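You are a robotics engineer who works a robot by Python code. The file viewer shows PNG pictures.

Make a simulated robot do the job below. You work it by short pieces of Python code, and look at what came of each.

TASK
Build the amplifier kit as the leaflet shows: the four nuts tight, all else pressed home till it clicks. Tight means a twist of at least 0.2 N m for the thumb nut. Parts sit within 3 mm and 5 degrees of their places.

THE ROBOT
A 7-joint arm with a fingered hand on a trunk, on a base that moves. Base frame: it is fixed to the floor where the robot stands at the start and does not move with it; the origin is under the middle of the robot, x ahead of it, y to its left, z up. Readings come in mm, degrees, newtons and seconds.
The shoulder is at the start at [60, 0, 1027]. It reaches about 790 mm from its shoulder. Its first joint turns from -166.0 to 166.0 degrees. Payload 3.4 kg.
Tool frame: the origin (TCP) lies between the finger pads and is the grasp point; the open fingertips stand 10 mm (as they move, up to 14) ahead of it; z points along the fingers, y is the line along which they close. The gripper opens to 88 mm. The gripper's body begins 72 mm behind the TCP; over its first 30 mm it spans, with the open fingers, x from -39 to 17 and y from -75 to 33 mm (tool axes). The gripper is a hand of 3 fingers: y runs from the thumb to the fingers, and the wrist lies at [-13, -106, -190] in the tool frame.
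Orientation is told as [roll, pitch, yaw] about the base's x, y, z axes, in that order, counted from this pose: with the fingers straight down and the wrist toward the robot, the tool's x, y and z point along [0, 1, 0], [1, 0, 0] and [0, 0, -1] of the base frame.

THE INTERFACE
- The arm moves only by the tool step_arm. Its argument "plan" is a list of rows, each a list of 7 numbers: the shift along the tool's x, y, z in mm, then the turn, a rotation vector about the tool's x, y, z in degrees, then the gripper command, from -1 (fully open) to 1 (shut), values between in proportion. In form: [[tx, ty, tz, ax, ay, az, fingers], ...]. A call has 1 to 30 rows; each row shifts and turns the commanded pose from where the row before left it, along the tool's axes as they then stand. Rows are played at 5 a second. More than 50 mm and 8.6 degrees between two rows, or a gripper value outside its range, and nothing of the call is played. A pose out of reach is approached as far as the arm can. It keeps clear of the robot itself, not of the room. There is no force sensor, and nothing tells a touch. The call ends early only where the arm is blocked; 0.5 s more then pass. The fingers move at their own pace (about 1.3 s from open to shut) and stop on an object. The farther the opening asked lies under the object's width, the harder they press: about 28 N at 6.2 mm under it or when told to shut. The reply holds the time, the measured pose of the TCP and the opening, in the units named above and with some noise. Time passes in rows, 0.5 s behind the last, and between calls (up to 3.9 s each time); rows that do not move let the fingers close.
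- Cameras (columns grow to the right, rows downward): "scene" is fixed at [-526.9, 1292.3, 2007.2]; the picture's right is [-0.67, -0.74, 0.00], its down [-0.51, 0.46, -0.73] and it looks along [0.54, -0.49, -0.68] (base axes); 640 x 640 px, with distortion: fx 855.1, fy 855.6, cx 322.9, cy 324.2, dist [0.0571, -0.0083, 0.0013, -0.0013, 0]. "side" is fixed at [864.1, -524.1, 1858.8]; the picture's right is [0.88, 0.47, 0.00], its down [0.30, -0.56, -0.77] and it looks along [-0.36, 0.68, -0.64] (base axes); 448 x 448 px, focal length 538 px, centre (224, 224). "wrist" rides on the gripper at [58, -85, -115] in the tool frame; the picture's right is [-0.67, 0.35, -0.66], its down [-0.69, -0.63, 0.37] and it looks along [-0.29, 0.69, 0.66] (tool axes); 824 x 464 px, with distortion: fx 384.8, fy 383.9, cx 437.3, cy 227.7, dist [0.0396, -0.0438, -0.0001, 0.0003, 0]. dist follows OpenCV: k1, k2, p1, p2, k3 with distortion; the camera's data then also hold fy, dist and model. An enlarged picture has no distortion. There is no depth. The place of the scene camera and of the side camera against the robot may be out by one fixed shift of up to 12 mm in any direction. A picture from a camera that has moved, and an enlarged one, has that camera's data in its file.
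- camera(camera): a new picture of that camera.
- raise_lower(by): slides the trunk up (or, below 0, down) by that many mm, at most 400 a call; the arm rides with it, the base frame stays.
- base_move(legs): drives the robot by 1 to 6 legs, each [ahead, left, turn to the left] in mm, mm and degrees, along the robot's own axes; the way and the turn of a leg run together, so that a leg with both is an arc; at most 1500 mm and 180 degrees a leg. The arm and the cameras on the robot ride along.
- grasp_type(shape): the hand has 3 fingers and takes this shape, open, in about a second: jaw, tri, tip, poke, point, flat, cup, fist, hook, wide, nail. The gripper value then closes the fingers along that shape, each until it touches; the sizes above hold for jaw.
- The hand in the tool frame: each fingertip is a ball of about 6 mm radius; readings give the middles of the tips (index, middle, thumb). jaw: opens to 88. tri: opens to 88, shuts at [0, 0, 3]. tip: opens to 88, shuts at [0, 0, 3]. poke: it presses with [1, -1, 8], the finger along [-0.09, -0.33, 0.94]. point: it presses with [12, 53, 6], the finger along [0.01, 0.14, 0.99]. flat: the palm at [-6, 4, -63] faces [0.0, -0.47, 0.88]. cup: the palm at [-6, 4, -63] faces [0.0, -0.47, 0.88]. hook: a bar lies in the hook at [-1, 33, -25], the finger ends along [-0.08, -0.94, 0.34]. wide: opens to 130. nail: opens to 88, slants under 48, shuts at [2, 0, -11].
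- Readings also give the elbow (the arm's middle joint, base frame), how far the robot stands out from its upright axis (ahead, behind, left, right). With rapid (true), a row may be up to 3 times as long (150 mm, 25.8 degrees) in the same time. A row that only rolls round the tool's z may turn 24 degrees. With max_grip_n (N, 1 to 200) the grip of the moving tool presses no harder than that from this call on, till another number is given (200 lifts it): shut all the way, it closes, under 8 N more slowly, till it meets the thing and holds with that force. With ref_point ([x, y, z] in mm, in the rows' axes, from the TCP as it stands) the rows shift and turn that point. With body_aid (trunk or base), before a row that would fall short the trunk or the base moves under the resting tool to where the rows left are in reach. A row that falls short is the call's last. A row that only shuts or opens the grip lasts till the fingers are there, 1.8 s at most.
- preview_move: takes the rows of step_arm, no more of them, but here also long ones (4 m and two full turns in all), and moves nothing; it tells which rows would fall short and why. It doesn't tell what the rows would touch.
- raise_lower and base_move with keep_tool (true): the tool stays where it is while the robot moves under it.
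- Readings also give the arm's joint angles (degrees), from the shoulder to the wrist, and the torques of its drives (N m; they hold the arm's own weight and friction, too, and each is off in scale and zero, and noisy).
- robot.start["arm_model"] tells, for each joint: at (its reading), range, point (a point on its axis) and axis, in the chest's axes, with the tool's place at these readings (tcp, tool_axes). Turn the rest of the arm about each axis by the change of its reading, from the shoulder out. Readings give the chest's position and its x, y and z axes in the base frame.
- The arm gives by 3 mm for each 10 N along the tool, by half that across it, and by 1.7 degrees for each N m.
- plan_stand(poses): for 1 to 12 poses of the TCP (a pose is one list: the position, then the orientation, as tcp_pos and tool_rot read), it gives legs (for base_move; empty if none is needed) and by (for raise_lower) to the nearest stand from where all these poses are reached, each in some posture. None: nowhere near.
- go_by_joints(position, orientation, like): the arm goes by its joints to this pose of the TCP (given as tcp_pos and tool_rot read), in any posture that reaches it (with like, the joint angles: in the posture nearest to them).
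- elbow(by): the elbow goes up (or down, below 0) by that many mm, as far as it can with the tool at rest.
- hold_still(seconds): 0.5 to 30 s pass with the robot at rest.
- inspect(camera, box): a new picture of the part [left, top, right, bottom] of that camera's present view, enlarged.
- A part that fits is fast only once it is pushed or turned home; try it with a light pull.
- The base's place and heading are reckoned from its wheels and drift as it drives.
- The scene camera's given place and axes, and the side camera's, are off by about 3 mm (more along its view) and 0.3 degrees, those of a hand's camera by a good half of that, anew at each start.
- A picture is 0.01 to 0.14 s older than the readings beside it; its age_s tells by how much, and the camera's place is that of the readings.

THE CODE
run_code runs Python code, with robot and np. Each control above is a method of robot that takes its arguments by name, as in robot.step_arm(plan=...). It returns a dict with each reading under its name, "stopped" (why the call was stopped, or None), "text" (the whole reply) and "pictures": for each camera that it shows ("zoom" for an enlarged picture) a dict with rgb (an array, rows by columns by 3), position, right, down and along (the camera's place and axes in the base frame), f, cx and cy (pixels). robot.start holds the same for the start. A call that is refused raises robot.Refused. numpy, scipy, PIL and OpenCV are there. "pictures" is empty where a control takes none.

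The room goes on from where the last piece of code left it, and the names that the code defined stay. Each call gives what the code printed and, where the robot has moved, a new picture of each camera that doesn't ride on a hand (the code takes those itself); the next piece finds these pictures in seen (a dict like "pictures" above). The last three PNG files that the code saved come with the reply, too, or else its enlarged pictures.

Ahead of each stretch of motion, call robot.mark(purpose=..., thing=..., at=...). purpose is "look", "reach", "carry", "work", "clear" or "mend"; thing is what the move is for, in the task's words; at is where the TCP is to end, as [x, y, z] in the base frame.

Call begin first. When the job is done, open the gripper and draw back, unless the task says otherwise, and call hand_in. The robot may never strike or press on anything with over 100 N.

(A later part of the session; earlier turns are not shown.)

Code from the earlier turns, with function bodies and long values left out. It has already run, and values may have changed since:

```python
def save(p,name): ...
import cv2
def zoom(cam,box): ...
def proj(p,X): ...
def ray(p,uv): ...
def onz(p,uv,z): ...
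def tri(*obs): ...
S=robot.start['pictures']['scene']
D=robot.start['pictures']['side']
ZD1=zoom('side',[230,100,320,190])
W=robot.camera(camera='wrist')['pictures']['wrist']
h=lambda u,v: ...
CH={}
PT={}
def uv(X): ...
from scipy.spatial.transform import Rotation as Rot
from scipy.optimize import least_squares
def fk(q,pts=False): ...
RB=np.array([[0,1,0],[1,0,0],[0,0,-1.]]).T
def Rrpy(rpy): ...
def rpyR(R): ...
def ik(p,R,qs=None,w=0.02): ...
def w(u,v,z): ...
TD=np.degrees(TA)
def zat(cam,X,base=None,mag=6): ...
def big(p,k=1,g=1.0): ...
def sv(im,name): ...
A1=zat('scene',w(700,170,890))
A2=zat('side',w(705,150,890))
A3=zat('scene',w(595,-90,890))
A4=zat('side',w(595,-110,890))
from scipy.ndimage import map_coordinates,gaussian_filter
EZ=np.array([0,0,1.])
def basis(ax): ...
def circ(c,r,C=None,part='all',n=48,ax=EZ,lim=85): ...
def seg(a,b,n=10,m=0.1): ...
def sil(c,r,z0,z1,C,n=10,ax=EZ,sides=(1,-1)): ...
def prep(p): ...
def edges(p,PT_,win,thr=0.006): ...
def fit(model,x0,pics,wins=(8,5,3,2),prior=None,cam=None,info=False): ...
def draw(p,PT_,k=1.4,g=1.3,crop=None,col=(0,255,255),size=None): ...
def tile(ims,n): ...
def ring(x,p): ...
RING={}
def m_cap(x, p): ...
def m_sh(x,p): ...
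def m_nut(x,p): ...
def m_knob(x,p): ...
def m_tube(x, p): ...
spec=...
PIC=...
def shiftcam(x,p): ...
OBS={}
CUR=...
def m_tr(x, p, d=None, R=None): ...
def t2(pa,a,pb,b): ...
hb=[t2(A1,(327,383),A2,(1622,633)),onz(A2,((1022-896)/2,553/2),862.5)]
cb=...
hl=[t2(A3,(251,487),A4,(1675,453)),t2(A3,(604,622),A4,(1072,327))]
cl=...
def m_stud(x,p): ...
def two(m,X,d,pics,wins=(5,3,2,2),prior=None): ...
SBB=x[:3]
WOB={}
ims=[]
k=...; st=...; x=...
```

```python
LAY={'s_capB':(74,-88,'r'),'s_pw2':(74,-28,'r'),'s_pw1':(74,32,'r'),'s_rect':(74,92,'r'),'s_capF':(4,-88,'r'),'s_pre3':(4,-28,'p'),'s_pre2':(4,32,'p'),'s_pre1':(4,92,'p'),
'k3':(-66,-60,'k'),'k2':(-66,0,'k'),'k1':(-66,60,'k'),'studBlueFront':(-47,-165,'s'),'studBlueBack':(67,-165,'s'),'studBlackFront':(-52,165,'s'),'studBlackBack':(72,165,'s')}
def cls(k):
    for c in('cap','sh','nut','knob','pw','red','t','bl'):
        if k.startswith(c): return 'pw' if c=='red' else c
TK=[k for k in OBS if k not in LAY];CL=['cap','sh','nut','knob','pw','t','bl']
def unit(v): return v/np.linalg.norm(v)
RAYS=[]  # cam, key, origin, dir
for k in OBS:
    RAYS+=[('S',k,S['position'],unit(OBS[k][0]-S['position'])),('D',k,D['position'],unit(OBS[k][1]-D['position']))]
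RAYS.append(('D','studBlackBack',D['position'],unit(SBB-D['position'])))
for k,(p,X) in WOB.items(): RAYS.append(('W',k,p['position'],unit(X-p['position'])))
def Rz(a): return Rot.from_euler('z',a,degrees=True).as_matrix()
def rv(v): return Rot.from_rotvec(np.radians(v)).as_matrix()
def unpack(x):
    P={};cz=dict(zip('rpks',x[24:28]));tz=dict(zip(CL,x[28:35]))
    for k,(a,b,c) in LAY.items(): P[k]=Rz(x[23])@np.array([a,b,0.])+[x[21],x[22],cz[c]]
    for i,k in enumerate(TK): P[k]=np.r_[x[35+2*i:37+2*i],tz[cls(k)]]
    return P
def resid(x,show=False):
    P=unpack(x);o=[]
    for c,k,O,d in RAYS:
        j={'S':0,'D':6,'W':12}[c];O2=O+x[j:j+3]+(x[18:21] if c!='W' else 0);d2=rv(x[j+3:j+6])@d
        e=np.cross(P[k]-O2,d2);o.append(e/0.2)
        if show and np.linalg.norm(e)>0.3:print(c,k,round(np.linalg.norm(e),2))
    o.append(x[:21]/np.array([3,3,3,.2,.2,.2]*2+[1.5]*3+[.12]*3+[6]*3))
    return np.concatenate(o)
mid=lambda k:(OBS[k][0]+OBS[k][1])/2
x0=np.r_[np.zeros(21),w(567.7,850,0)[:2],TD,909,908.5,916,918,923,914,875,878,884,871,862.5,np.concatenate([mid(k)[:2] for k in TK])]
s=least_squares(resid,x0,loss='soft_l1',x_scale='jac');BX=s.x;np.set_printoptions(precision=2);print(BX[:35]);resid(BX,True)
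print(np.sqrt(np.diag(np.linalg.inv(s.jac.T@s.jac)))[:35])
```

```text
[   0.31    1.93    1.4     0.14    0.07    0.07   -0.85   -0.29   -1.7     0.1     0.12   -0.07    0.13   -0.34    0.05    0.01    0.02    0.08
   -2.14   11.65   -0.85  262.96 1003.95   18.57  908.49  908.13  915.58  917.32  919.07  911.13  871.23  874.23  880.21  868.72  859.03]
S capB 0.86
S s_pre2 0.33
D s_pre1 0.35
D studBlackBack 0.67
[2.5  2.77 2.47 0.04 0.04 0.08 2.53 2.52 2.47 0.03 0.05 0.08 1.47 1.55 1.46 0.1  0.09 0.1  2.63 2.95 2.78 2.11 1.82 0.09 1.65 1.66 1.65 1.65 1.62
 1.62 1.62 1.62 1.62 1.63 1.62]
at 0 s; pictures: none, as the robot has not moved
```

```python
LIB=r'''
from scipy.interpolate import CubicSpline
TD=BX[23];TA=np.radians(TD);U=np.array([np.cos(TA),np.sin(TA),0]);V=np.array([-np.sin(TA),np.cos(TA),0])
def Rt(yaw=0,lean=0,pitch=0):
    """tool orientation: yaw against the table; lean>0 tips the wrist toward tool -x; pitch>0 tips the wrist toward tool -y"""
    return Rz(TD+yaw)@RB@rv([0,-lean*-1,0])@rv([-pitch,0,0])
def camR(p): return np.array([p['right'],p['down'],p['along']]).T
def ortho(R): a,_,b=np.linalg.svd(R);return a@b
def tool_of(p):
    R=ortho(camR(p))@RTC.T;return p['position']-R@PTC,R
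def o2w(X,R=None,ow=None):
    ow=G['ow'] if ow is None else ow;Q=Rz(ow[2]);Y=Q@np.array(X,float)+np.array([ow[0],ow[1],0])
    return Y if R is None else (Y,Q@R)
def w2o(X,R=None):
    ow=G['ow'];Q=Rz(-ow[2]);Y=Q@(np.array(X,float)-np.array([ow[0],ow[1],0]))
    return Y if R is None else (Y,Q@R)
def setpose(p,pos,R):
    q=dict(p);q['position']=pos;q['right'],q['down'],q['along']=R.T;return q
def fixc(p,name,ow=None):
    if name=='wrist':
        t,R=tool_of(p);m=G['mount'];t,R=o2w(t,R,ow);q=setpose(p,t+R@(PTC+m[:3]),R@rv(m[3:])@RTC);q['raw']=tool_of(p)
    else:
        j=0 if name=='scene' else 6;q=setpose(p,p['position']+BX[j:j+3]+BX[18:21],rv(BX[j+3:j+6])@ortho(camR(p)))
    q['name']=name;return q
def shot(name): 
    return fixc(robot.camera(camera=name)['pictures'][name],name)
def zw(name,X,mag=6,base=None):
    base=base or (shot('wrist') if name=='wrist' else {'scene':SC,'side':DC}[name])
    return fixc(zat(name,X,base,mag),name)
def meas():
    return tool_of(robot.camera(camera='wrist')['pictures']['wrist'])
def here():
    return o2w(*meas())
def show(tag=''):
    t,R=meas();c,Rc=G['cmd'];tw,Rw=o2w(t,R);e=rpyR(Rw);e[2]-=TD
    r=G['last'];print(tag,'t',r['time'],'tcp uv',uv(tw),'rpy',e,'meas-cmd(uv)',uv(t-c),np.degrees(Rot.from_matrix(R@Rc.T).as_rotvec()),'open',r['gripper_width'],'stop',r['stopped'])
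def gval(wd): return float(np.clip(1-2*wd/88,-1,1))
def rows_of(poses,grips,start=None):
    c,Rc=start or G['cmd'];rows=[]
    for (p,R),g in zip(poses,grips):
        rows.append([float(v) for v in np.r_[Rc.T@(p-c),np.degrees(Rot.from_matrix(Rc.T@R).as_rotvec()),g]]);c,Rc=p,R
    return rows
def play(poses,grips,**kw):
    """poses in the odometry frame"""
    for i in range(0,len(poses),30):
        rows=rows_of(poses[i:i+30],grips[i:i+30]);r=robot.step_arm(plan=rows,**kw)
        G['last']=r;G['cmd']=poses[i:i+30][-1];G['g']=grips[i:i+30][-1];LOG.append((r,meas(),G['cmd'],G['ow'].copy()))
        if r['stopped']: print('STOPPED',r['text']);G['cmd']=meas();return r
    return r
def path(way,R1=None,g=None,v=40,wr=7.5,rad=45,rspan=(0,1),gspan=(0,1),acc=14,vend=None):
    """world waypoints with rounded corners; returns odometry poses and grip values"""
    c,Rc=G['cmd'];P=[c]+[w2o(x) for x in way];R1=Rc if R1 is None else Rz(-G['ow'][2])@R1
    pts=[P[0]]
    for i in range(1,len(P)-1):
        a,b,d=P[i-1],P[i],P[i+1];r1=min(rad,np.linalg.norm(b-a)*(0.5 if i>1 else 0.7));r2=min(rad,np.linalg.norm(d-b)*(0.5 if i<len(P)-2 else 0.7))
        s=b+unit(a-b)*r1;e=b+unit(d-b)*r2
        pts+=[(1-t)**2*s+2*t*(1-t)*b+t*t*e for t in np.linspace(0,1,12)]
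    pts=np.array(pts+[P[-1]]);L=np.r_[0,np.cumsum(np.linalg.norm(np.diff(pts,axis=0),axis=1)+1e-9)]
    rr=Rot.from_matrix(Rc.T@R1).as_rotvec();ang=np.degrees(np.linalg.norm(rr));g1=G['g'] if g is None else g
    for n in range(1,200):
        k=np.arange(n)+0.5;ramp=max(v/acc,1.);sp=np.minimum(1,np.minimum(k,n-k)/ramp) if n>2 else np.ones(n)
        f=np.cumsum(sp)/sp.sum();fr=np.clip((f-rspan[0])/(rspan[1]-rspan[0]),0,1)
        df=np.diff(np.r_[0,f]);dr=np.diff(np.r_[0,fr])
        if df.max()*L[-1]<=v and dr.max()*ang<=wr and df[0]*L[-1]<=max(acc,0.1): break
    fg=np.clip((f-gspan[0])/(gspan[1]-gspan[0]),0,1)
    poses=[(np.array([np.interp(s*L[-1],L,pts[:,j]) for j in range(3)]),Rc@Rot.from_rotvec(rr*q).as_matrix()) for s,q in zip(f,fr)]
    return poses,[float(G['g']+(g1-G['g'])*q) for q in fg]
def prev(poses,grips):
    o=[]
    if len(poses)>30: idx=np.unique(np.round(np.linspace(0,len(poses)-1,30)).astype(int));poses=[poses[i] for i in idx];grips=[grips[i] for i in idx]
    return robot.preview_move(plan=rows_of(poses,grips))['text']
def move(way,R1=None,g=None,kw={},**k):
    poses,grips=path(way,R1,g,**k);t=prev(poses,grips)
    if not t.startswith('every row'): raise RuntimeError(t)
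    return play(poses,grips,**kw)
def mark(purpose,thing,X): robot.mark(purpose=purpose,thing=thing,at=[round(float(v),1) for v in w2o(X)])
def base_o():
    r=G['last'];b=np.array(r['robot x, y, heading']);return b
def drive(legs):
    t0,R0_=meas();r=robot.base_move(legs=[[float(a) for a in l] for l in legs]);G['last']=r;t1,R1_=meas()
    Q=R1_@R0_.T;Q=Rz(np.degrees(np.arctan2(Q[1,0],Q[0,0])));c,Rc=G['cmd'];G['cmd']=(t1+Q@(c-t0),Q@Rc);G['stand']+=1
    LOG.append((r,(t1,R1_),G['cmd'],G['ow'].copy()))
    if r['stopped']: print('STOPPED',r['text'])
    return r
def basew():
    b=base_o();X=o2w([b[0],b[1],0]);return np.r_[uv(X)[:2],b[2]+G['ow'][2]-TD]
def reach(X,R,bu,bv,hz=1026.6,qs=None):
    Q=Rz(TD);return ik(Q.T@(X-w(bu,bv,hz)),Q.T@R,qs)
'''
exec(LIB);open('lib1.py','w').write(LIB)
RTC=RB.T@ortho(camR(W));PTC=np.array([57.8,-86.,-115.2]);print(RB.T@(W['position']-np.array(robot.start['tcp_pos'])))
G={'ow':np.zeros(3),'mount':np.r_[RB.T@BX[12:15],RB.T@BX[15:18]],'g':-1.,'last':robot.start,'stand':0};LOG=[]
G['cmd']=meas();SC=fixc(S,'scene');DC=fixc(D,'side');MAP=unpack(BX)
for k,X in MAP.items():print(k,uv(X))
print(uv(Rt(0,10)@np.array([0,0,-100.])),uv(Rt(0,0,10)@np.array([0,0,-100.])))
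YB={k:OBS[k][2][0]-TD for k in('blue','black')};print(YB)
cB=(MAP['studBlueFront']+MAP['studBlueBack'])/2;cK=(MAP['studBlackFront']+MAP['studBlackBack'])/2
for bv in (280,300,320):
    print(bv)
    for X,R in [(MAP['blue']+EZ*35,Rt(YB['blue'])),(MAP['blue']+EZ*140,Rt(YB['blue'])),(cB+EZ*22,Rt(0)),(cB+EZ*80,Rt(0)),(MAP['black']+EZ*50,Rt(YB['black'],10))]:print(reach(X,R,65,bv))
```

```text
[  57.5  -86.7 -115.4]
s_capB [642.96 779.96 908.49]
s_pw2 [642.96 839.96 908.49]
s_pw1 [642.96 899.96 908.49]
s_rect [642.96 959.96 908.49]
s_capF [572.96 779.96 908.49]
s_pre3 [572.96 839.96 908.13]
s_pre2 [572.96 899.96 908.13]
s_pre1 [572.96 959.96 908.13]
k3 [502.96 807.96 915.58]
k2 [502.96 867.96 915.58]
k1 [502.96 927.96 915.58]
studBlueFront [521.96 702.96 917.32]
studBlueBack [635.96 702.96 917.32]
studBlackFront [ 516.96 1032.96  917.32]
studBlackBack [ 640.96 1032.96  917.32]
capA [ 682.08 -122.21  919.07]
capB [433.58 -18.36 919.07]
sh1 [677.95 240.13 911.13]
sh2 [431.82 116.26 911.13]
sh3 [411.35  45.42 911.13]
nut1 [722.24 -18.01 871.23]
nut2 [630.89  41.77 871.23]
nut3 [525.66  50.5  871.23]
nut4 [552.47 146.17 871.23]
knob1 [772.48 -18.74 874.23]
knob2 [ 500.53 -161.26  874.23]
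knob3 [ 401.76 -181.08  874.23]
pwA [ 574.95 -150.59  880.21]
pwB [776.86 248.97 880.21]
red [601.68 223.79 880.21]
t1 [497.94 295.88 868.72]
t2 [441.14 306.73 868.72]
t3 [456.25 205.21 868.72]
black [703.79 149.65 859.03]
blue [597.48 -60.71 859.03]
[  0.   -17.36  98.48] [-17.36  -0.    98.48]
{'blue': np.float64(-4.316672082606537), 'black': np.float64(-0.777745717817357)}
280
(array([ 46.45,  44.75,   4.88,  71.04,  31.52,  38.81, -59.97]), np.float64(0.020359504725450554))
(array([ 42.37,  38.89,  -1.74,  60.88,  29.57,  53.63, -51.27]), np.float64(0.025460578372106628))
(array([-58.81,  53.48, -19.78,  49.61, -14.59,  54.54,  56.19]), np.float64(0.03476060939175936))
(array([-56.63,  52.96, -18.23,  39.19, -13.89,  64.28,  51.97]), np.float64(0.054975594728299826))
(array([ 23.42,  43.98,   5.07,  70.42,  28.23,  35.98, -35.35]), np.float64(0.016908553317937825))
300
(array([ 47.69,  48.3 ,   4.64,  64.93,  30.69,  41.83, -59.79]), np.float64(0.022018212216789818))
(array([ 44.57,  43.29,  -0.81,  53.68,  28.71,  56.69, -51.06]), np.float64(0.03271966729062113))
(array([-58.82,  48.5 , -19.7 ,  58.29, -16.12,  50.45,  56.4 ]), np.float64(0.027575360952167477))
(array([-56.51,  46.56, -17.13,  50.09, -16.35,  59.43,  52.61]), np.float64(0.03437926970154049))
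(array([ 25.4 ,  45.83,   5.06,  67.29,  28.59,  38.12, -36.98]), np.float64(0.018607084612914385))
320
(array([ 48.85,  52.37,   4.45,  57.84,  29.7 ,  45.21, -59.28]), np.float64(0.026392096978513982))
(array([ 46.62,  48.68,   0.23,  44.65,  27.49,  60.48, -50.33]), np.float64(0.04742636501536887))
(array([-58.45,  44.28, -19.66,  65.43, -17.51,  47.05,  56.42]), np.float64(0.025292997654514923))
(array([-55.71,  41.53, -16.1 ,  58.29, -18.4 ,  55.83,  52.96]), np.float64(0.02716250007448938))
(array([ 27.28,  47.94,   5.01,  63.67,  28.76,  40.44, -38.3 ]), np.float64(0.02098016795141211))
at 0 s; pictures: none, as the robot has not moved
```

```python
def arc(dx,dy,th):
    t=np.radians(th);k=np.sinc(t/2/np.pi);v=Rz(-th/2)@np.array([dx,dy,0])/k;return [v[0],v[1],th]
P1=w(25,150,0)
legs=[arc(P1[0],P1[1],TD),[35,150,0]];print(legs)
mark('reach','blue transformer',MAP['blue']+EZ*35)
r=drive(legs);print(r['text']);print(basew());show()
t,R=meas();print(R.T@(t-np.array(r['tcp_pos'])))
Wp=shot('wrist');sv(Wp['rgb'],'a.png')
```

```text
[[np.float64(0.47552004389216374), np.float64(152.7358073164483), np.float64(18.567881924805338)], [35, 150, 0]]
time: 2.7
tcp_pos: [333.1, 358.4, 1128.1]
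tool_rot: [-0.1, -0.1, 18.1]
gripper_width: 87.3
shape: jaw
fingertips: [[4.5, 49.2, 2.4], [-8.7, 50.0, 3.8], [-0.2, -50.2, 0.2]]
joint angles: [5.6, -28.0, -10.4, 115.7, 5.9, 56.3, -18.1]
joint torques: [-0.12, -1.82, -0.2, -4.08, 0.09, -0.48, 0.02]
elbow: [-70.7, 298.1, 1272.4]
trunk travel left (down, up): [-500.0, 90.0]
robot x, y, heading: [-42.3, 308.9, 18.0]
stands out: [434.0, 279.0, 279.0, 262.0]
chest position: [-39.5, 306.7, 1027.3]
chest axes: [[0.9503, 0.3114, 0.0008], [-0.3114, 0.9503, -0.0007], [-0.0009, 0.0004, 1.0]]
[ 58.26 306.29  -0.57]
 t 2.7 tcp uv [ 431.64  232.99 1127.81] rpy [-0.01  0.   -0.32] meas-cmd(uv) [0. 0. 0.] [-0.01 -0.    0.  ] open 87.3 stop None
[-0.68  1.76  0.29]
at 3 s; pictures: scene, side, a.png
```

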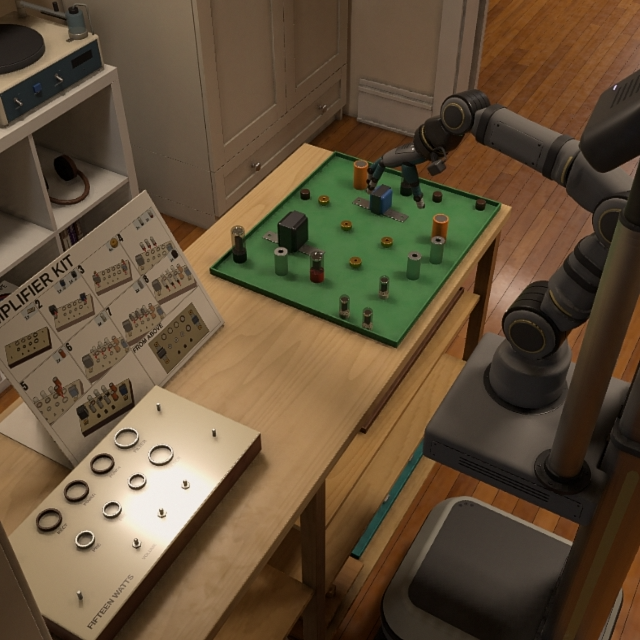

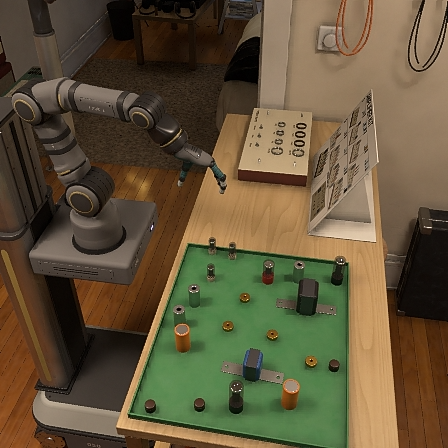

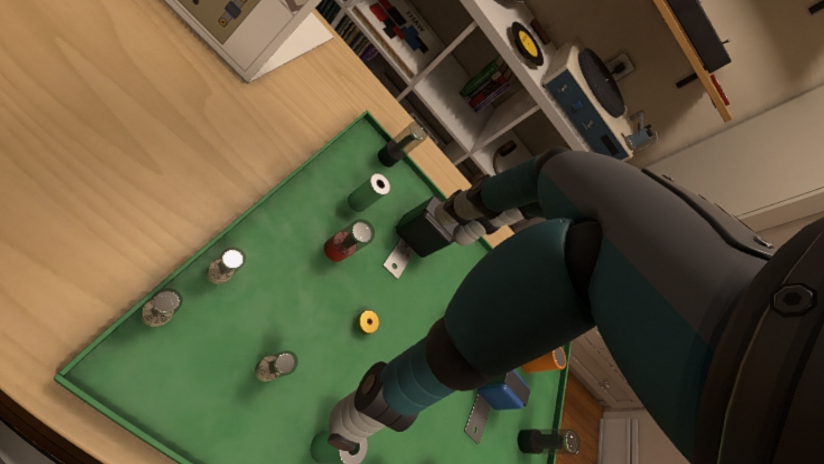

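```python
LIB2=r'''
DIM={'cap':[16.2,61.8,13.65],'sh':[13.72,54.8,5.76],'nut':[12.62,9.85,3.2],'knob':[11.2,17.8,10.45],'pw':[14.72,22.8,60,14.45],'red':[14.72,22.8,50,14.45],'t':[10.5,10.6,41,10.05],
'black':[124,145.5,27.6,27.8,59.8,66.8,3.9],'blue':[114,135.5,27.6,22.9,47.7,50.9,3.9]}
BELL={'black':48,'blue':38}
def kind(k):
    if k in DIM: return k
    return [c for c in('cap','sh','nut','knob','pw','t') if k.startswith(c)][0]
def axis_of(t): return rv([t[0],t[1],0])@EZ
def pm(kd,c,C,ax=EZ,yaw=0,R=None):
    """edge points of a part; c is its reference point"""
    d=DIM[kd];c=np.array(c,float)
    if kd in('black','blue'): return m_tr(np.r_[c,yaw],None,d,R)
    r,hh=d[:2]
    if kd=='cap': return np.vstack([circ(c,d[2],ax=ax),sil(c,r,-hh+3,-4,C,16,ax),circ(c-ax*hh,r-0.3,C,'front',ax=ax,lim=75)])
    if kd=='sh': return np.vstack([circ(c,d[2],n=24,ax=ax),circ(c,r,ax=ax),sil(c,r,-hh+3,-4,C,16,ax),circ(c-ax*hh,r,C,'front',ax=ax,lim=75)])
    if kd=='nut': return np.vstack([circ(c,d[2],n=16,ax=ax),circ(c,r,ax=ax),sil(c,r,-hh+2,-2,C,3,ax),circ(c-ax*hh,r,C,'front',ax=ax,lim=75)])
    if kd=='knob': return np.vstack([circ(c-ax*0.5,d[2],C,'back',ax=ax,lim=70),sil(c,r,-hh+1,-7,C,6,ax),circ(c-ax*hh,r,C,'front',ax=ax,lim=75)])
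    return np.vstack([circ(c,r,C,'front',ax=ax),sil(c,r,-hh+1,-1,C,6,ax),circ(c-ax*hh,r,C,'front',ax=ax,lim=75),sil(c,d[3],6,d[2]-d[3]-3,C,12,ax)])
def solid(kd,c,yaw=0):
    d=DIM[kd]
    if kd in BELL: return ('b',c+EZ*d[5]/2,np.array([BELL[kd]/2,d[4]/2,d[5]/2]),yaw)
    if kd=='nut': return ('c',c,d[0],-15,0)
    if kd in('cap','sh','knob'): return ('c',c,d[0],-d[1],0)
    return ('c',c,d[0],-d[1],d[2]-3)
def hidden(P,C,sol,m=0.0):
    d=C-P;L=np.linalg.norm(d,axis=1);d=d/L[:,None]
    if sol[0]=='b':
        Q=Rz(-sol[3]);o=(P-sol[1])@Q.T;e=d@Q.T+1e-12;hs=sol[2]+m;t1=(-hs-o)/e;t2=(hs-o)/e
        lo=np.minimum(t1,t2).max(1);hi=np.maximum(t1,t2).min(1);return (hi>np.maximum(lo,0.5))&(lo<L)
    if sol[0]=='c':
        o=P-sol[1];a=(d[:,:2]**2).sum(1)+1e-12;b=(o[:,:2]*d[:,:2]).sum(1);c=(o[:,:2]**2).sum(1)-(sol[2]+m)**2;D_=b*b-a*c;s=np.sqrt(np.maximum(D_,0))
        z1=(sol[3]-m-o[:,2])/d[:,2];z2=(sol[4]+m-o[:,2])/d[:,2]
        lo=np.maximum((-b-s)/a,np.minimum(z1,z2));hi=np.minimum((-b+s)/a,np.maximum(z1,z2));return (D_>0)&(hi>np.maximum(lo,0.5))&(lo<L)
    a,b,r=sol[1:];S_=a+np.linspace(0,1,max(2,int(np.linalg.norm(b-a)/3)))[:,None]*(b-a)
    o=S_[None]-P[:,None];t=np.clip((o*d[:,None]).sum(2),0,L[:,None]);return (np.linalg.norm(o-t[...,None]*d[:,None],axis=2).min(1)<r+m)
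def hand_sols(t,R):
    tips=np.array(G['last']['fingertips']);o=[]
    for a,b,r in hand_caps(tips): o.append(('k',t+R@np.array(a,float),t+R@np.array(b,float),r))
    return o
def hand_caps(tips):
    o=[([-5,-15,-88],[-10,-60,-120],30),([-5,10,-75],[-5,-20,-90],24),([-10,-60,-120],[-13,-106,-190],48),([62,-95,-125],[62,-95,-126],0.1)]
    for tp,kx in zip(tips[:2],(9,-13)):
        pip=np.array([(tp[0]+kx)/2,30+0.42*tp[1],-38]);o+=[(tp,pip,9),(pip,[kx,22,-72],11)]
    tp=tips[2];mid_=np.array([3,-18+0.55*tp[1],-45]);o+=[(tp,mid_,10.5),(mid_,[5,-28,-80],16)]
    return o
RD={'s_cap':(19.95,17.0,7),'s_pw':(18.38,15.55,7),'s_rect':(18.38,15.55,7),'s_pre':(13.95,11.15,6.6)}
def sockpts(k,C):
    c=MAP[k]
    if k.startswith('s_'):
        ro,ri,hh=[v for a,v in RD.items() if k.startswith(a)][0]
        return np.vstack([circ(c,ro,C,'back'),circ(c,ri,C,'front'),circ(c,ri,C,'back'),circ(c,ro,C,'front')])
    if k.startswith('stud'): return np.vstack([circ(c,1.94,n=12),sil(c,2.92,-12,-3,C,8)])
    return np.vstack([circ(c,1.35,n=8),sil(c,2.94,-8,-3,C,6)])
def chassis_edges():
    P=lambda a,b:MAP['k2']+U*(a+66)+V*b+EZ*(CHZ-MAP['k2'][2])
    return np.vstack([seg(P(-CHU,-CHV),P(CHU,-CHV),20),seg(P(CHU,-CHV),P(CHU,CHV),30),seg(P(-CHU,CHV),P(CHU,CHV),20),seg(P(-CHU,-CHV),P(-CHU,CHV),30)])
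def visible(P,p,skip=(),extra=(),hand=True,m=1.0):
    C=p['position'];ok=np.ones(len(P),bool);X=P[:,:3]
    for k,o in OBJ.items():
        if k not in skip and o['on']: ok&=~hidden(X,C,solid(kind(k),o['c'],o.get('yaw',0)),m)
    for s in list(extra)+(hand_sols(*(o2w(*p['raw']) if 'raw' in p else here())) if hand else []): ok&=~hidden(X,C,s,m)
    a=proj(p,X);H,Wd=p['rgb'].shape[:2];dz=(X-C)@p['along']
    return ok&(dz>0.55*np.linalg.norm(X-C,axis=1))&(a[:,0]>3)&(a[:,0]<Wd-3)&(a[:,1]>3)&(a[:,1]<H-3)
def static_pts(p,extra=(),far=520,skip=()):
    C=p['position'];o=[np.zeros((0,6))]
    for k,ob in OBJ.items():
        if ob['on'] and k not in skip and not ob.get('noedge') and np.linalg.norm(ob['c']-C)<far:
            P=pm(kind(k),ob['c'],C,yaw=ob.get('yaw',0));ok=visible(P,p,(k,),extra)
            if k in BELL: ok&=~hidden(P[:,:3],C,solid(k,ob['c'],ob['yaw']),-0.6)|(P[:,2]>ob['c'][2]+30)
            o.append(P[ok])
    for k in LAY:
        if np.linalg.norm(MAP[k]-C)<far and k not in skip:
            P=sockpts(k,C);o.append(P[visible(P,p,(),extra,m=0.3)])
    return np.vstack(o)
def coarse(p,P,rng=18,step=1.5,rots=(0,)):
    f=gaussian_filter(prep(p),(0.9,0.9,0));gy,gx=np.gradient(f,axis=(0,1));H,Wd=f.shape[:2]
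    a=proj(p,P[:,:3]);t=proj(p,P[:,:3]+0.05*P[:,3:])-a;t/=np.linalg.norm(t,axis=1)[:,None]+1e-12
    Jx=proj(p,P[:,:3]+[1,0,0])-a;Jy=proj(p,P[:,:3]+[0,1,0])-a;best=(-1,)
    for ro in rots:
      c=p['position'];dd=(P[:,:3]-c)@(Rz(ro)-np.eye(3)).T
      for dx in np.arange(-rng,rng+.01,step):
        for dy in np.arange(-rng,rng+.01,step):
            b=a+(dx+dd[:,:1])*Jx+(dy+dd[:,1:2])*Jy;i=np.clip(b[:,1].astype(int),0,H-1);j=np.clip(b[:,0].astype(int),0,Wd-1)
            gn=np.linalg.norm(-t[:,1:2]*gx[i,j]+t[:,:1]*gy[i,j],axis=1);gt=np.linalg.norm(t[:,:1]*gx[i,j]+t[:,1:2]*gy[i,j],axis=1)
            s=(np.sqrt(gn)-np.sqrt(gt)).mean()
            if s>best[0]: best=(s,dx,dy,ro)
    return best
def wrist_pics(tiles=True):
    raw=[robot.camera(camera='wrist')['pictures']['wrist']]
    if tiles:
        for x0,y0 in((0,0),(0,232),(300,0),(300,232)): raw.append(zoom('wrist',[x0,y0,x0+412,y0+232]))
    for p in raw: prep(p)
    return raw
def bump_ow(c,dx,dy,dth,ow=None):
    """turn the odometry frame by dth about world point c, then shift it"""
    ow=G['ow'] if ow is None else ow;Q=Rz(dth);t=Q@(np.array([ow[0],ow[1],0])-c)+c+[dx,dy,0];return np.array([t[0],t[1],ow[2]+dth])
def locate(rng=0,extra=(),name='loc.png',apply=True,skip=(),keep=True,rots=(0,),th_sd=0.5,far=520):
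    raw=wrist_pics();p=fixc(raw[0],'wrist');ow0=G['ow'].copy();c=here()[0]
    if rng:
        s,dx,dy,ro=coarse(p,static_pts(p,extra,far,skip),rng,1.2,rots);G['ow']=bump_ow(p['position'],-dx,-dy,-ro);print('coarse',round(s,3),dx,dy,ro)
    ps=[fixc(q,'wrist') for q in raw[1:]]
    for q in ps:q['P']=static_pts(q,extra,far,skip)
    ps=[q for q in ps if len(q['P'])>5];c=here()[0]
    def cam(x,q):
        Q=Rz(x[2])@rv([x[4],x[5],0]);return setpose(q,Q@(q['position']-c)+c+[x[0],x[1],x[3]],Q@camR(q))
    x,st,sd=fit(lambda x,q:q['P'],np.zeros(6),ps,wins=(7,4,2.5,2),cam=cam,prior=[20,20,th_sd,1e-3,1e-4,1e-4],info=True)
    x6,st6,sd6=fit(lambda x,q:q['P'],x,ps,wins=(4,2.5,2),cam=cam,prior=[20,20,th_sd,5,.5,.5],info=True)
    if keep:
        E=[]
        for q in ps:
            e,n,wt=edges(cam(x6,q),q['P'],2);k=wt>0;E.append(({a:b for a,b in q.items() if a in('f','cx','cy','raw')},q['P'][k,:3],e[k],n[k],wt[k]))
        VIEWS.append(dict(stand=G['stand'],E=E,ow=bump_ow(c,*x[:3])))
    G['ow']=bump_ow(c,*x[:3]);d=here()[0]-o2w(meas()[0],ow=ow0)
    print('locate: tcp shift uv',uv(d),'dth',round(G['ow'][2]-ow0[2],2),st,'n',sum(len(q['P']) for q in ps),'| 6dof uv',uv([x6[0]-x[0],x6[1]-x[1],x6[3]]),x6[[2,4,5]]-x[[2,4,5]],st6,'sd',sd6[:4])
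    p=fixc(raw[0],'wrist')
    if name: sv(draw(p,static_pts(p,extra,far,skip),k=1.7,g=1.2),name)
    if not apply: G['ow']=ow0
    return p
'''
exec(LIB2);open('lib2.py','w').write(LIB2)
CHZ=901.5;CHU=109;CHV=209
OBJ={k:dict(c=MAP[k].copy(),on=True) for k in TK}
for k in BELL: OBJ[k]['yaw']=OBS[k][2][0]
VIEWS=[]
p=locate(rng=15,rots=(-1,0,1));print(G['ow'],basew())
```

```text
coarse 0.158 0.5999999999999908 -1.8000000000000078 0
locate: tcp shift uv [-0.14  0.97  0.  ] dth 0.19 (0.37, 0.8) n 931 | 6dof uv [0.11 2.36 1.39] [-0.14 -0.42  0.02] (0.23, 0.91) sd [0.47 0.42 0.03 0.39]
[ 0.74 -0.23  0.19] [ 57.88 306.03  -0.38]
at 3 s; pictures: loc.png
```

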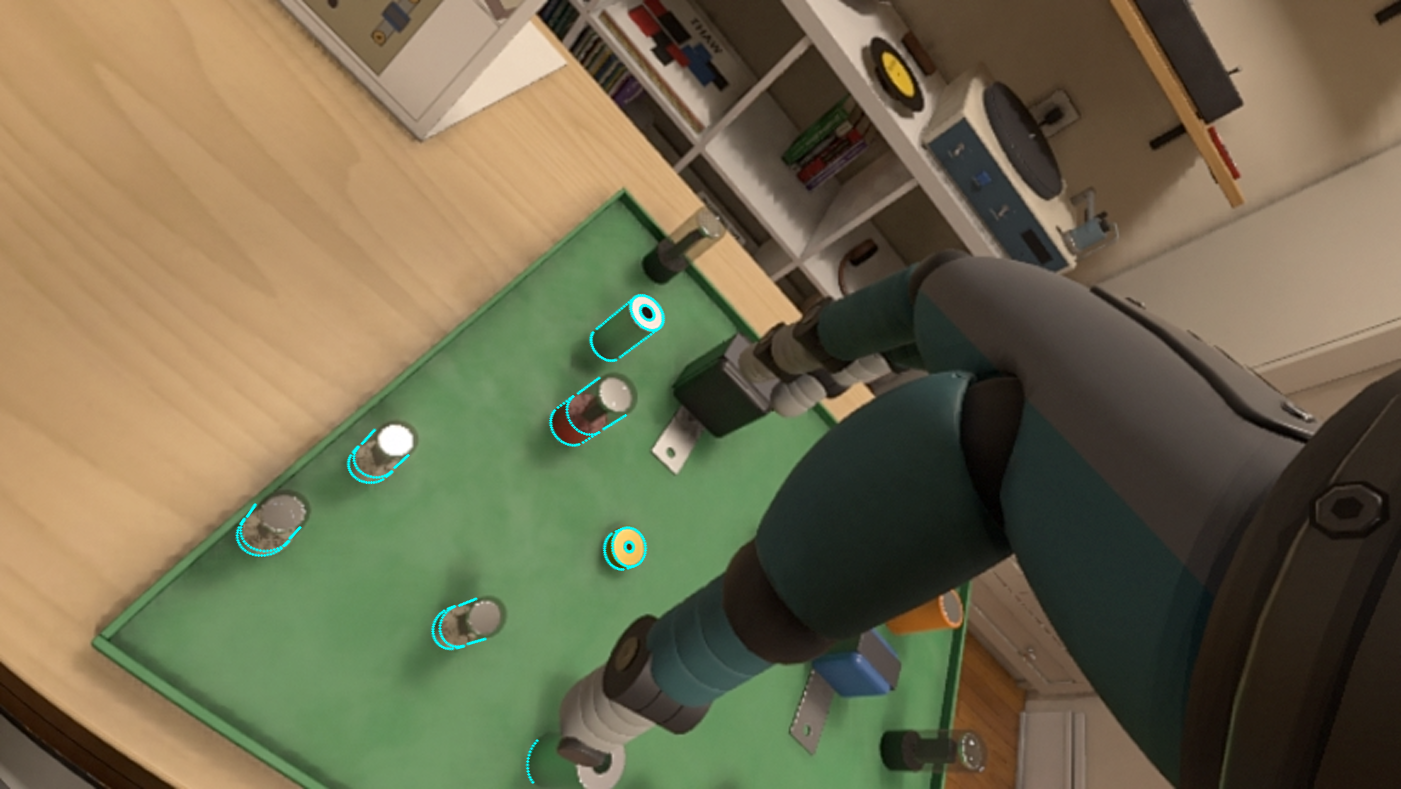

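```python
def handpics(name='a.png',mag=6,off=(0,-20,-50),caps=True):
    t,R=here();ims=[];ps=[]
    for c,k in(('scene',1.4),('side',2)):
        p=zw(c,t+R@np.array(off,float),mag);ps.append(p);im=big(p,k,1.6)
        for s in hand_sols(t,R) if caps else []:
            for X in s[1:3]:
                a=proj(p,X)[0]*k;rr=s[3]*p['f']*k/((X-p['position'])@p['along']);cv2.circle(im,(int(a[0]),int(a[1])),int(rr),(0,255,255),1,cv2.LINE_AA)
        for X in list(G['last']['fingertips'])+[PTC]:
            a=proj(p,t+R@np.array(X))[0]*k;cv2.circle(im,(int(a[0]),int(a[1])),3,(255,0,0),-1,cv2.LINE_AA)
        ims.append(im)
    sv(np.hstack(ims),name);return ps
HP=handpics(off=(10,-30,-60))
```

```text
at 3 s; pictures: a.png
```

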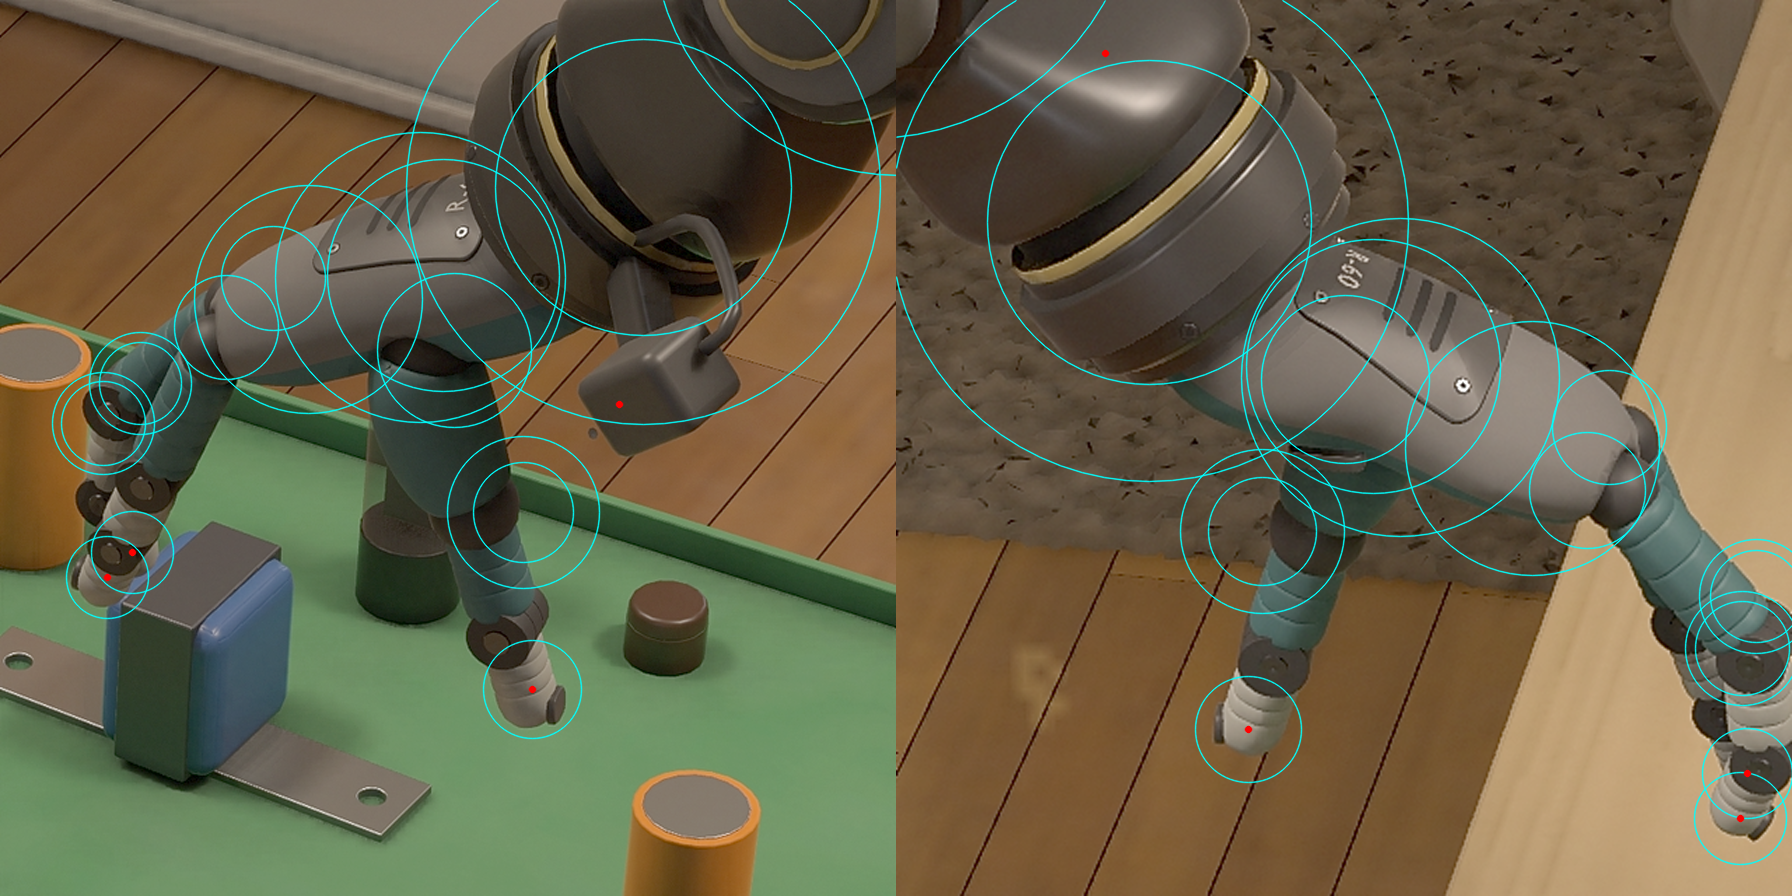

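```python
X=MAP['blue']+EZ*35;RG=Rt(YB['blue'])
mark('reach','blue transformer',X)
r=move([X+EZ*130,X+EZ*50],RG,gval(62),rad=90,rspan=(0,.9));show();print(r['joint angles'],r['fingertips'],r['chest position'])
p=locate();HP=handpics(off=(0,0,0),caps=False)
```

```text
t 6.0 tcp uv [597.37 -62.09 943.39] rpy [ 0.09  0.48 -4.39] meas-cmd(uv) [-0.11 -1.38 -0.64] [-0.03  0.49 -0.07] open 63.3 stop None
[30.9, 49.6, -26.6, 57.2, 53.6, 56.2, -63.1] [[4.7, 37.2, 3.3], [-9.2, 37.1, 2.6], [-0.1, -38.5, 3.3]] [-38.2, 305.3, 1026.9]
locate: tcp shift uv [2.95 0.62 0.  ] dth 0.12 (0.94, 0.42) n 700 | 6dof uv [-1.45  0.75  2.08] [-0.03 -0.33 -0.15] (0.39, 0.79) sd [0.07 0.1  0.02 0.09]
at 6 s; pictures: scene, side, loc.png, a.png
```

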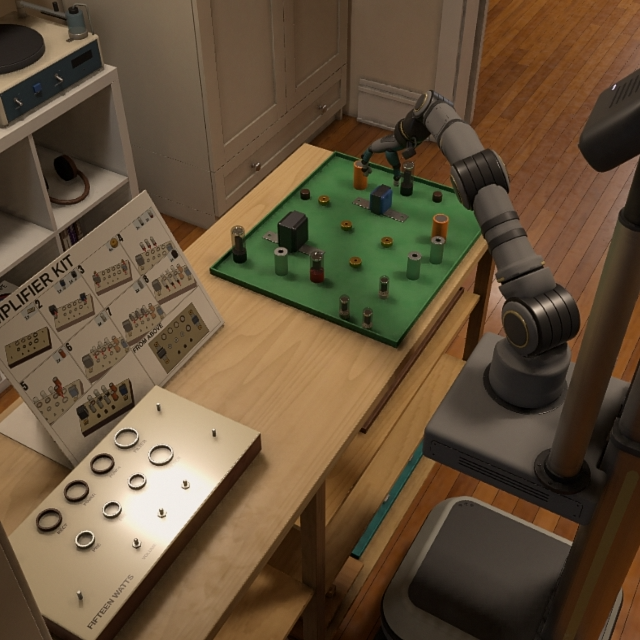

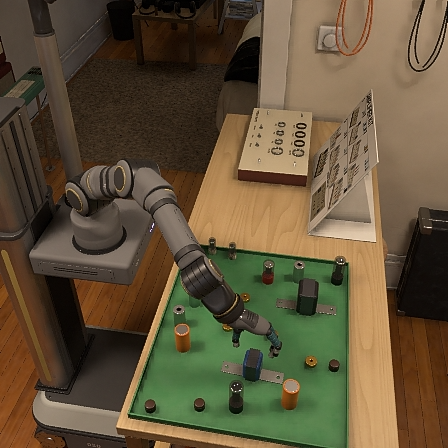

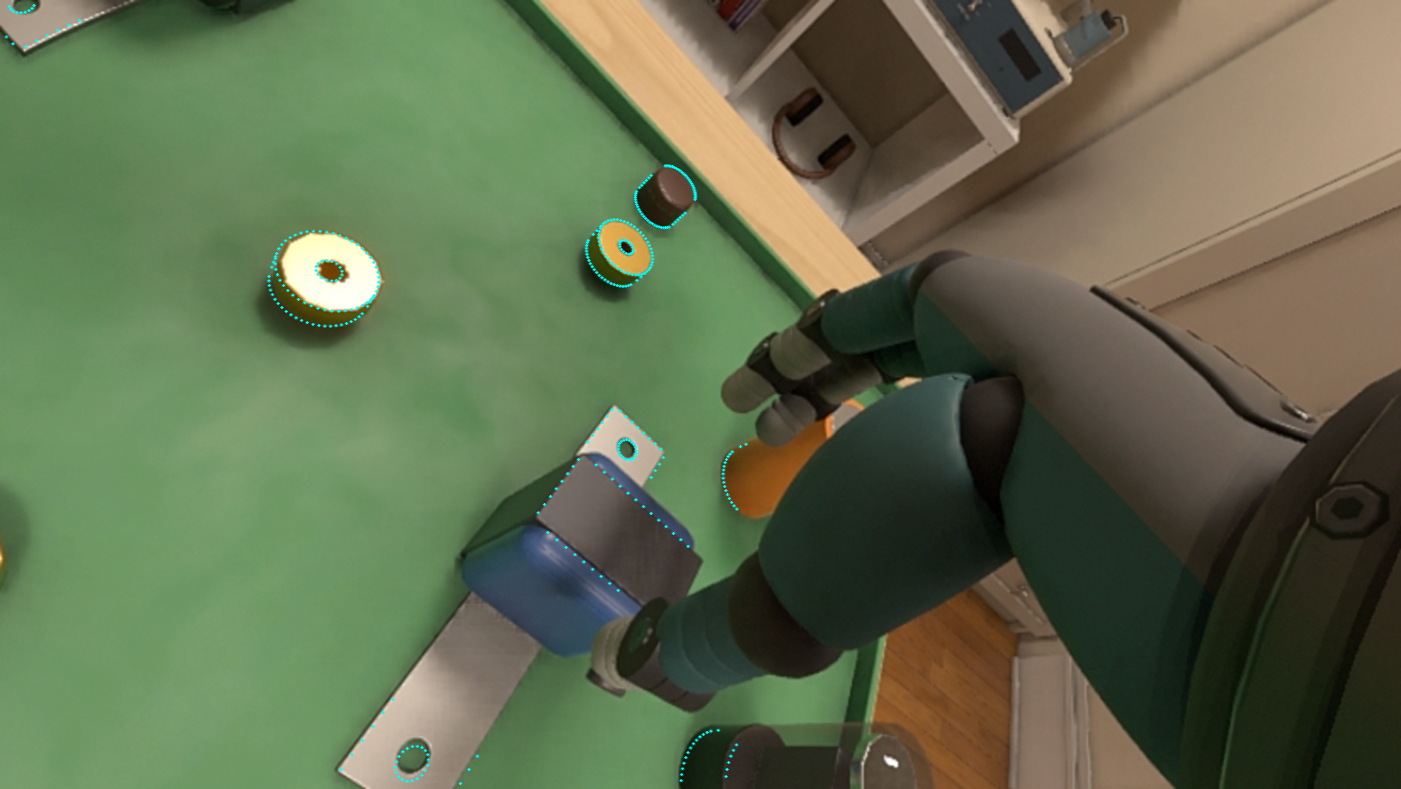

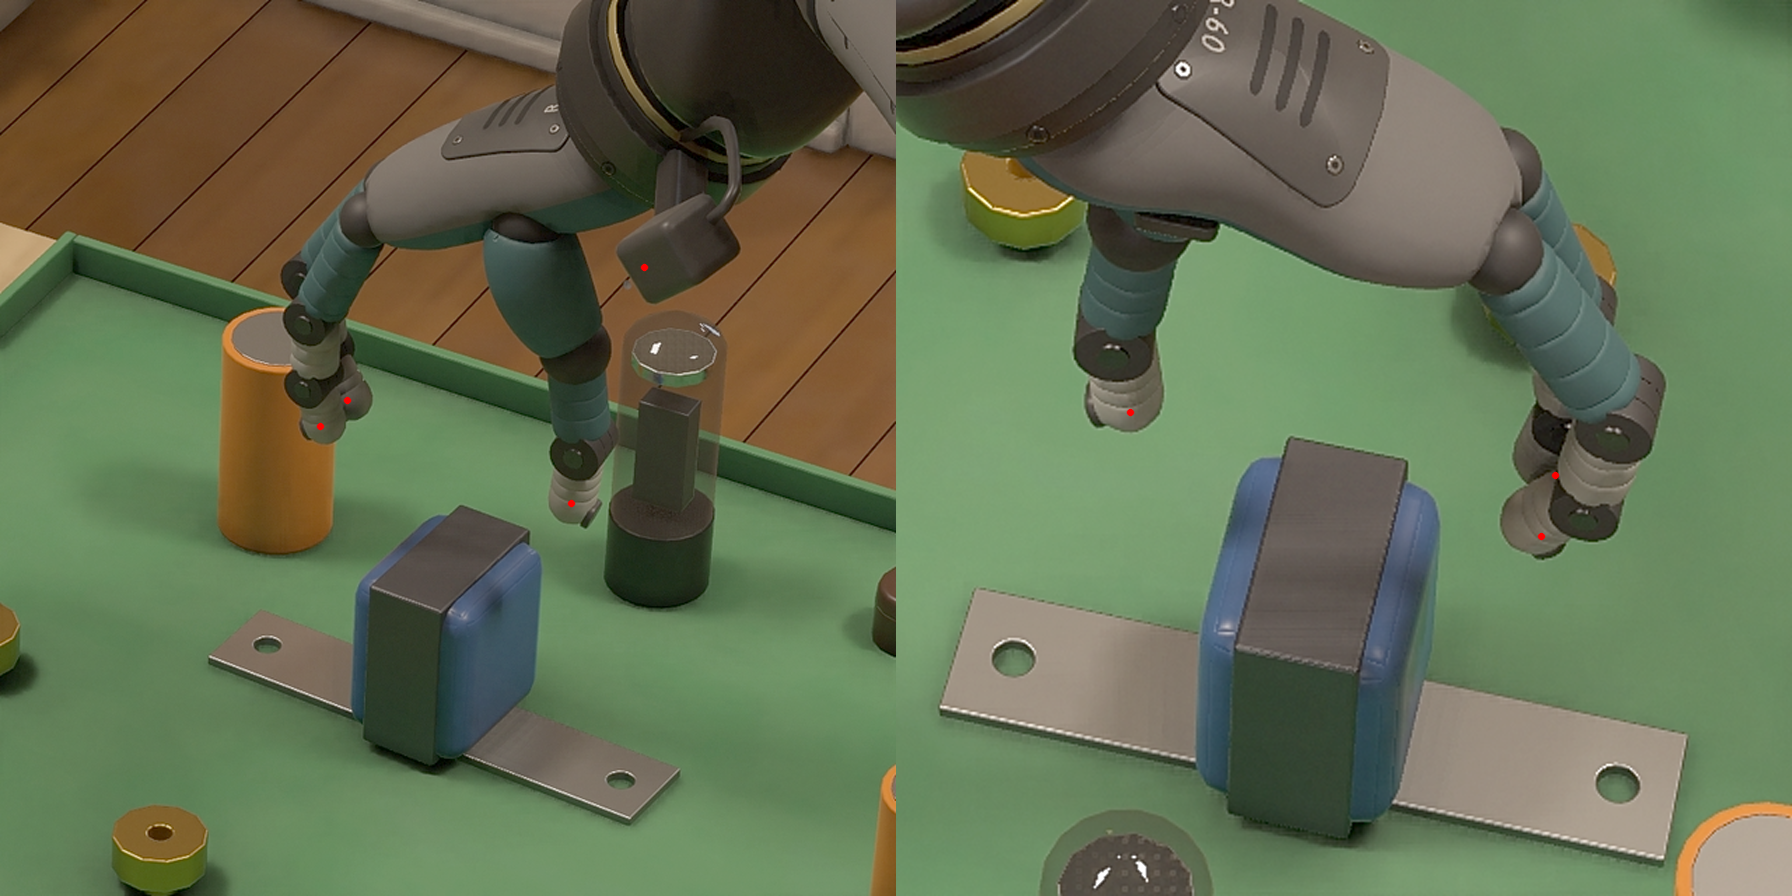

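```python
LIB3=r'''
def o2w(X,R=None,ow=None):
    ow=G['ow'] if ow is None else ow;Q=Rz(ow[2]);Y=Q@np.array(X,float)+np.array([ow[0],ow[1],G['dz']])
    return Y if R is None else (Y,Q@R)
def w2o(X,R=None):
    ow=G['ow'];Q=Rz(-ow[2]);Y=Q@(np.array(X,float)-np.array([ow[0],ow[1],G['dz']]))
    return Y if R is None else (Y,Q@R)
def calib(apply=True,sv_t=0.15,sv_r=0.03):
    st=sorted({v['stand'] for v in VIEWS});ow0={s:[v for v in VIEWS if v['stand']==s][-1]['ow'] for s in st}
    cen={s:o2w([v for v in VIEWS if v['stand']==s][-1]['E'][0][0]['raw'][0],ow=ow0[s]) for s in st};ns=len(st);nv=len(VIEWS)
    def res(x,sh=False):
        o=[]
        for j,v in enumerate(VIEWS):
            i=st.index(v['stand']);ow=bump_ow(cen[v['stand']],*x[7+3*i:10+3*i],ow=ow0[v['stand']]);Q=Rz(ow[2]);y=x[7+3*ns+6*j:13+3*ns+6*j];oo=[]
            for q,P,e,n,wt in v['E']:
                t,R=q['raw'];t=Q@t+[ow[0],ow[1],x[6]]+y[:3];R=rv(y[3:])@Q@R
                oo.append(((proj(setpose(q,t+R@(PTC+x[:3]),R@rv(x[3:6])@RTC),P)-e)*n).sum(1)*wt)
            oo=np.concatenate(oo);o+=[np.sign(oo)*np.sqrt(np.log1p((oo/0.6)**2))*0.6,y/np.array([sv_t]*3+[sv_r]*3)]
            if sh: print(' view',j,'stand',v['stand'],'med',round(float(np.median(abs(oo))),2),y)
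        return np.concatenate(o+[x[:6]/np.array([1.5]*3+[.2]*3),x[6:7]/5,x[7:7+3*ns]/20])
    s=least_squares(res,np.r_[G['mount'],G['dz'],np.zeros(3*ns+6*nv)],x_scale='jac');x=s.x;res(x,True)
    sd=np.sqrt(np.diag(np.linalg.inv(s.jac.T@s.jac)));print('mount',x[:6],'dz',x[6],'sd',sd[:7])
    if apply:
        G['mount']=x[:6].copy();G['dz']=x[6]
        for v in VIEWS: i=st.index(v['stand']);v['ow']=bump_ow(cen[v['stand']],*x[7+3*i:10+3*i],ow=ow0[v['stand']])
        if G['stand'] in st: G['ow']=[v for v in VIEWS if v['stand']==G['stand']][-1]['ow'].copy()
'''
exec(LIB3);open('lib3.py','w').write(LIB3);G['dz']=0.
calib();print(G['ow']);show()
p=locate(keep=False,apply=False)
```

```text
view 0 stand 1 med 0.27 [-0.19  0.16 -0.32  0.01  0.08 -0.06]
 view 1 stand 1 med 0.38 [ 0.19 -0.16  0.33 -0.02 -0.08  0.06]
mount [ 1.03  1.26 -0.26  0.12 -0.21  0.1 ] dz 1.8150894886932094 sd [1.46 1.42 1.44 0.03 0.04 0.05 1.45]
[ 1.29 -1.05  0.37]
 t 6.0 tcp uv [597.81 -61.2  945.2 ] rpy [ 0.09  0.48 -4.21] meas-cmd(uv) [-0.11 -1.38 -0.64] [-0.03  0.49 -0.07] open 63.3 stop None
locate: tcp shift uv [ 0.45 -0.36  0.  ] dth 0.09 (0.56, 0.74) n 715 | 6dof uv [-0.41  0.25  0.44] [-0.01 -0.07 -0.12] (0.38, 0.81) sd [0.06 0.08 0.02 0.1 ]
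at 6 s; pictures: loc.png
```

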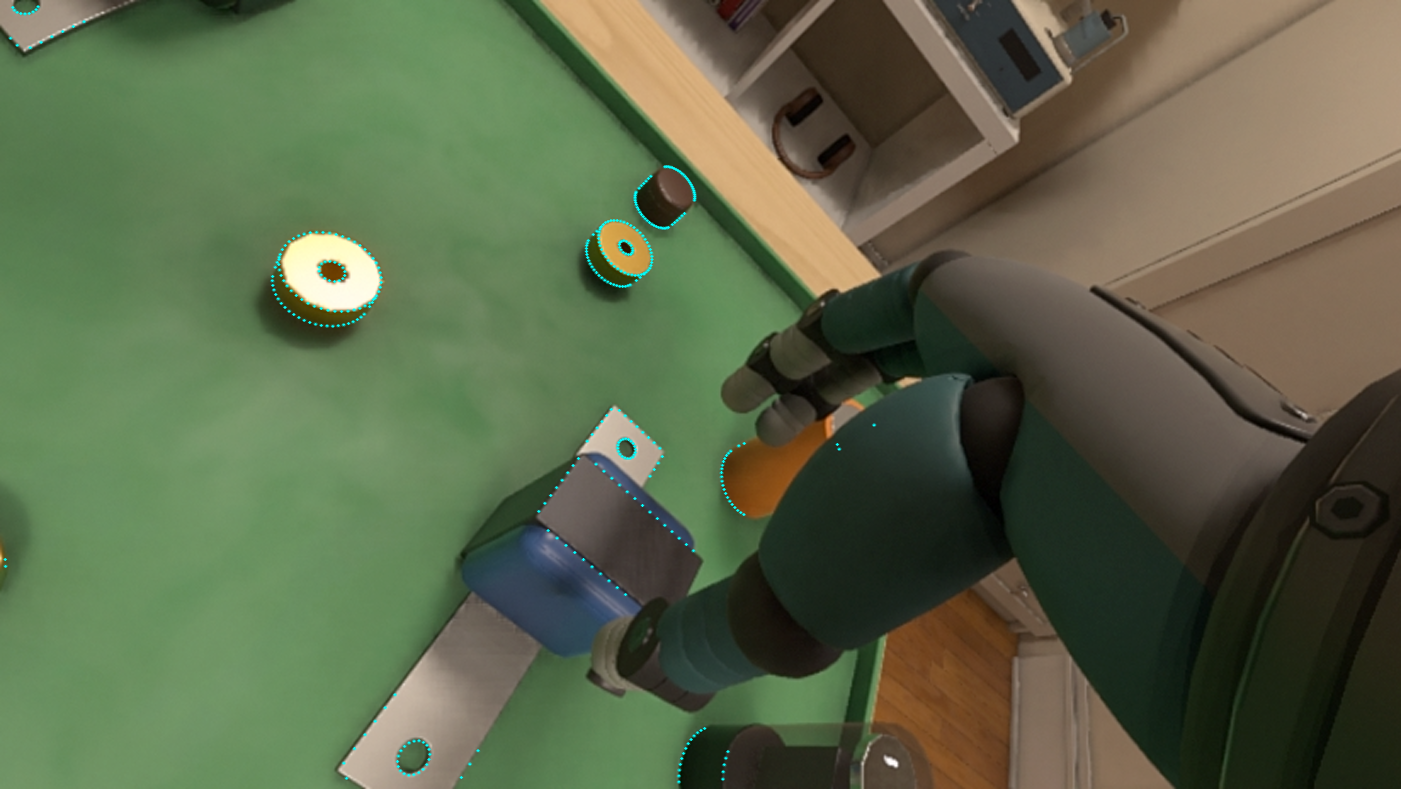

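```python
def grip(g=1.0,n=None):
    return play([G['cmd']],[g],**({} if n is None else {'max_grip_n':n}))
def go_grip(way,R,wd,n,g=1.0,v=20,**k):
    poses,grips=path(way,R,gval(wd),v=v,acc=8,**k);poses+=[poses[-1]]*2;grips+=[grips[-1],g]
    return play(poses,grips,max_grip_n=n)
RG=Rt(YB['blue']);X=MAP['blue']+EZ*36+RG[:,0]*1
mark('reach','blue transformer',X)
r=go_grip([X],RG,52,200);show();print(r['fingertips'],r['joint torques'])
HP=handpics(off=(0,0,0),caps=False);sv(big(shot('wrist'),1.5,1.2),'b.png')
```

```text
t 9.0 tcp uv [599.66 -61.3  893.74] rpy [ 0.14  0.29 -3.97] meas-cmd(uv) [ 2.1  -1.61 -1.29] [0.07 0.32 0.34] open 27.0 stop None
[[1.8, 20.3, 2.8], [-10.1, 20.7, 2.8], [0.0, -23.9, 2.3]] [0.48, -13.88, -1.9, -4.22, 0.23, -0.24, 0.06]
at 9 s; pictures: scene, side, a.png, b.png
```

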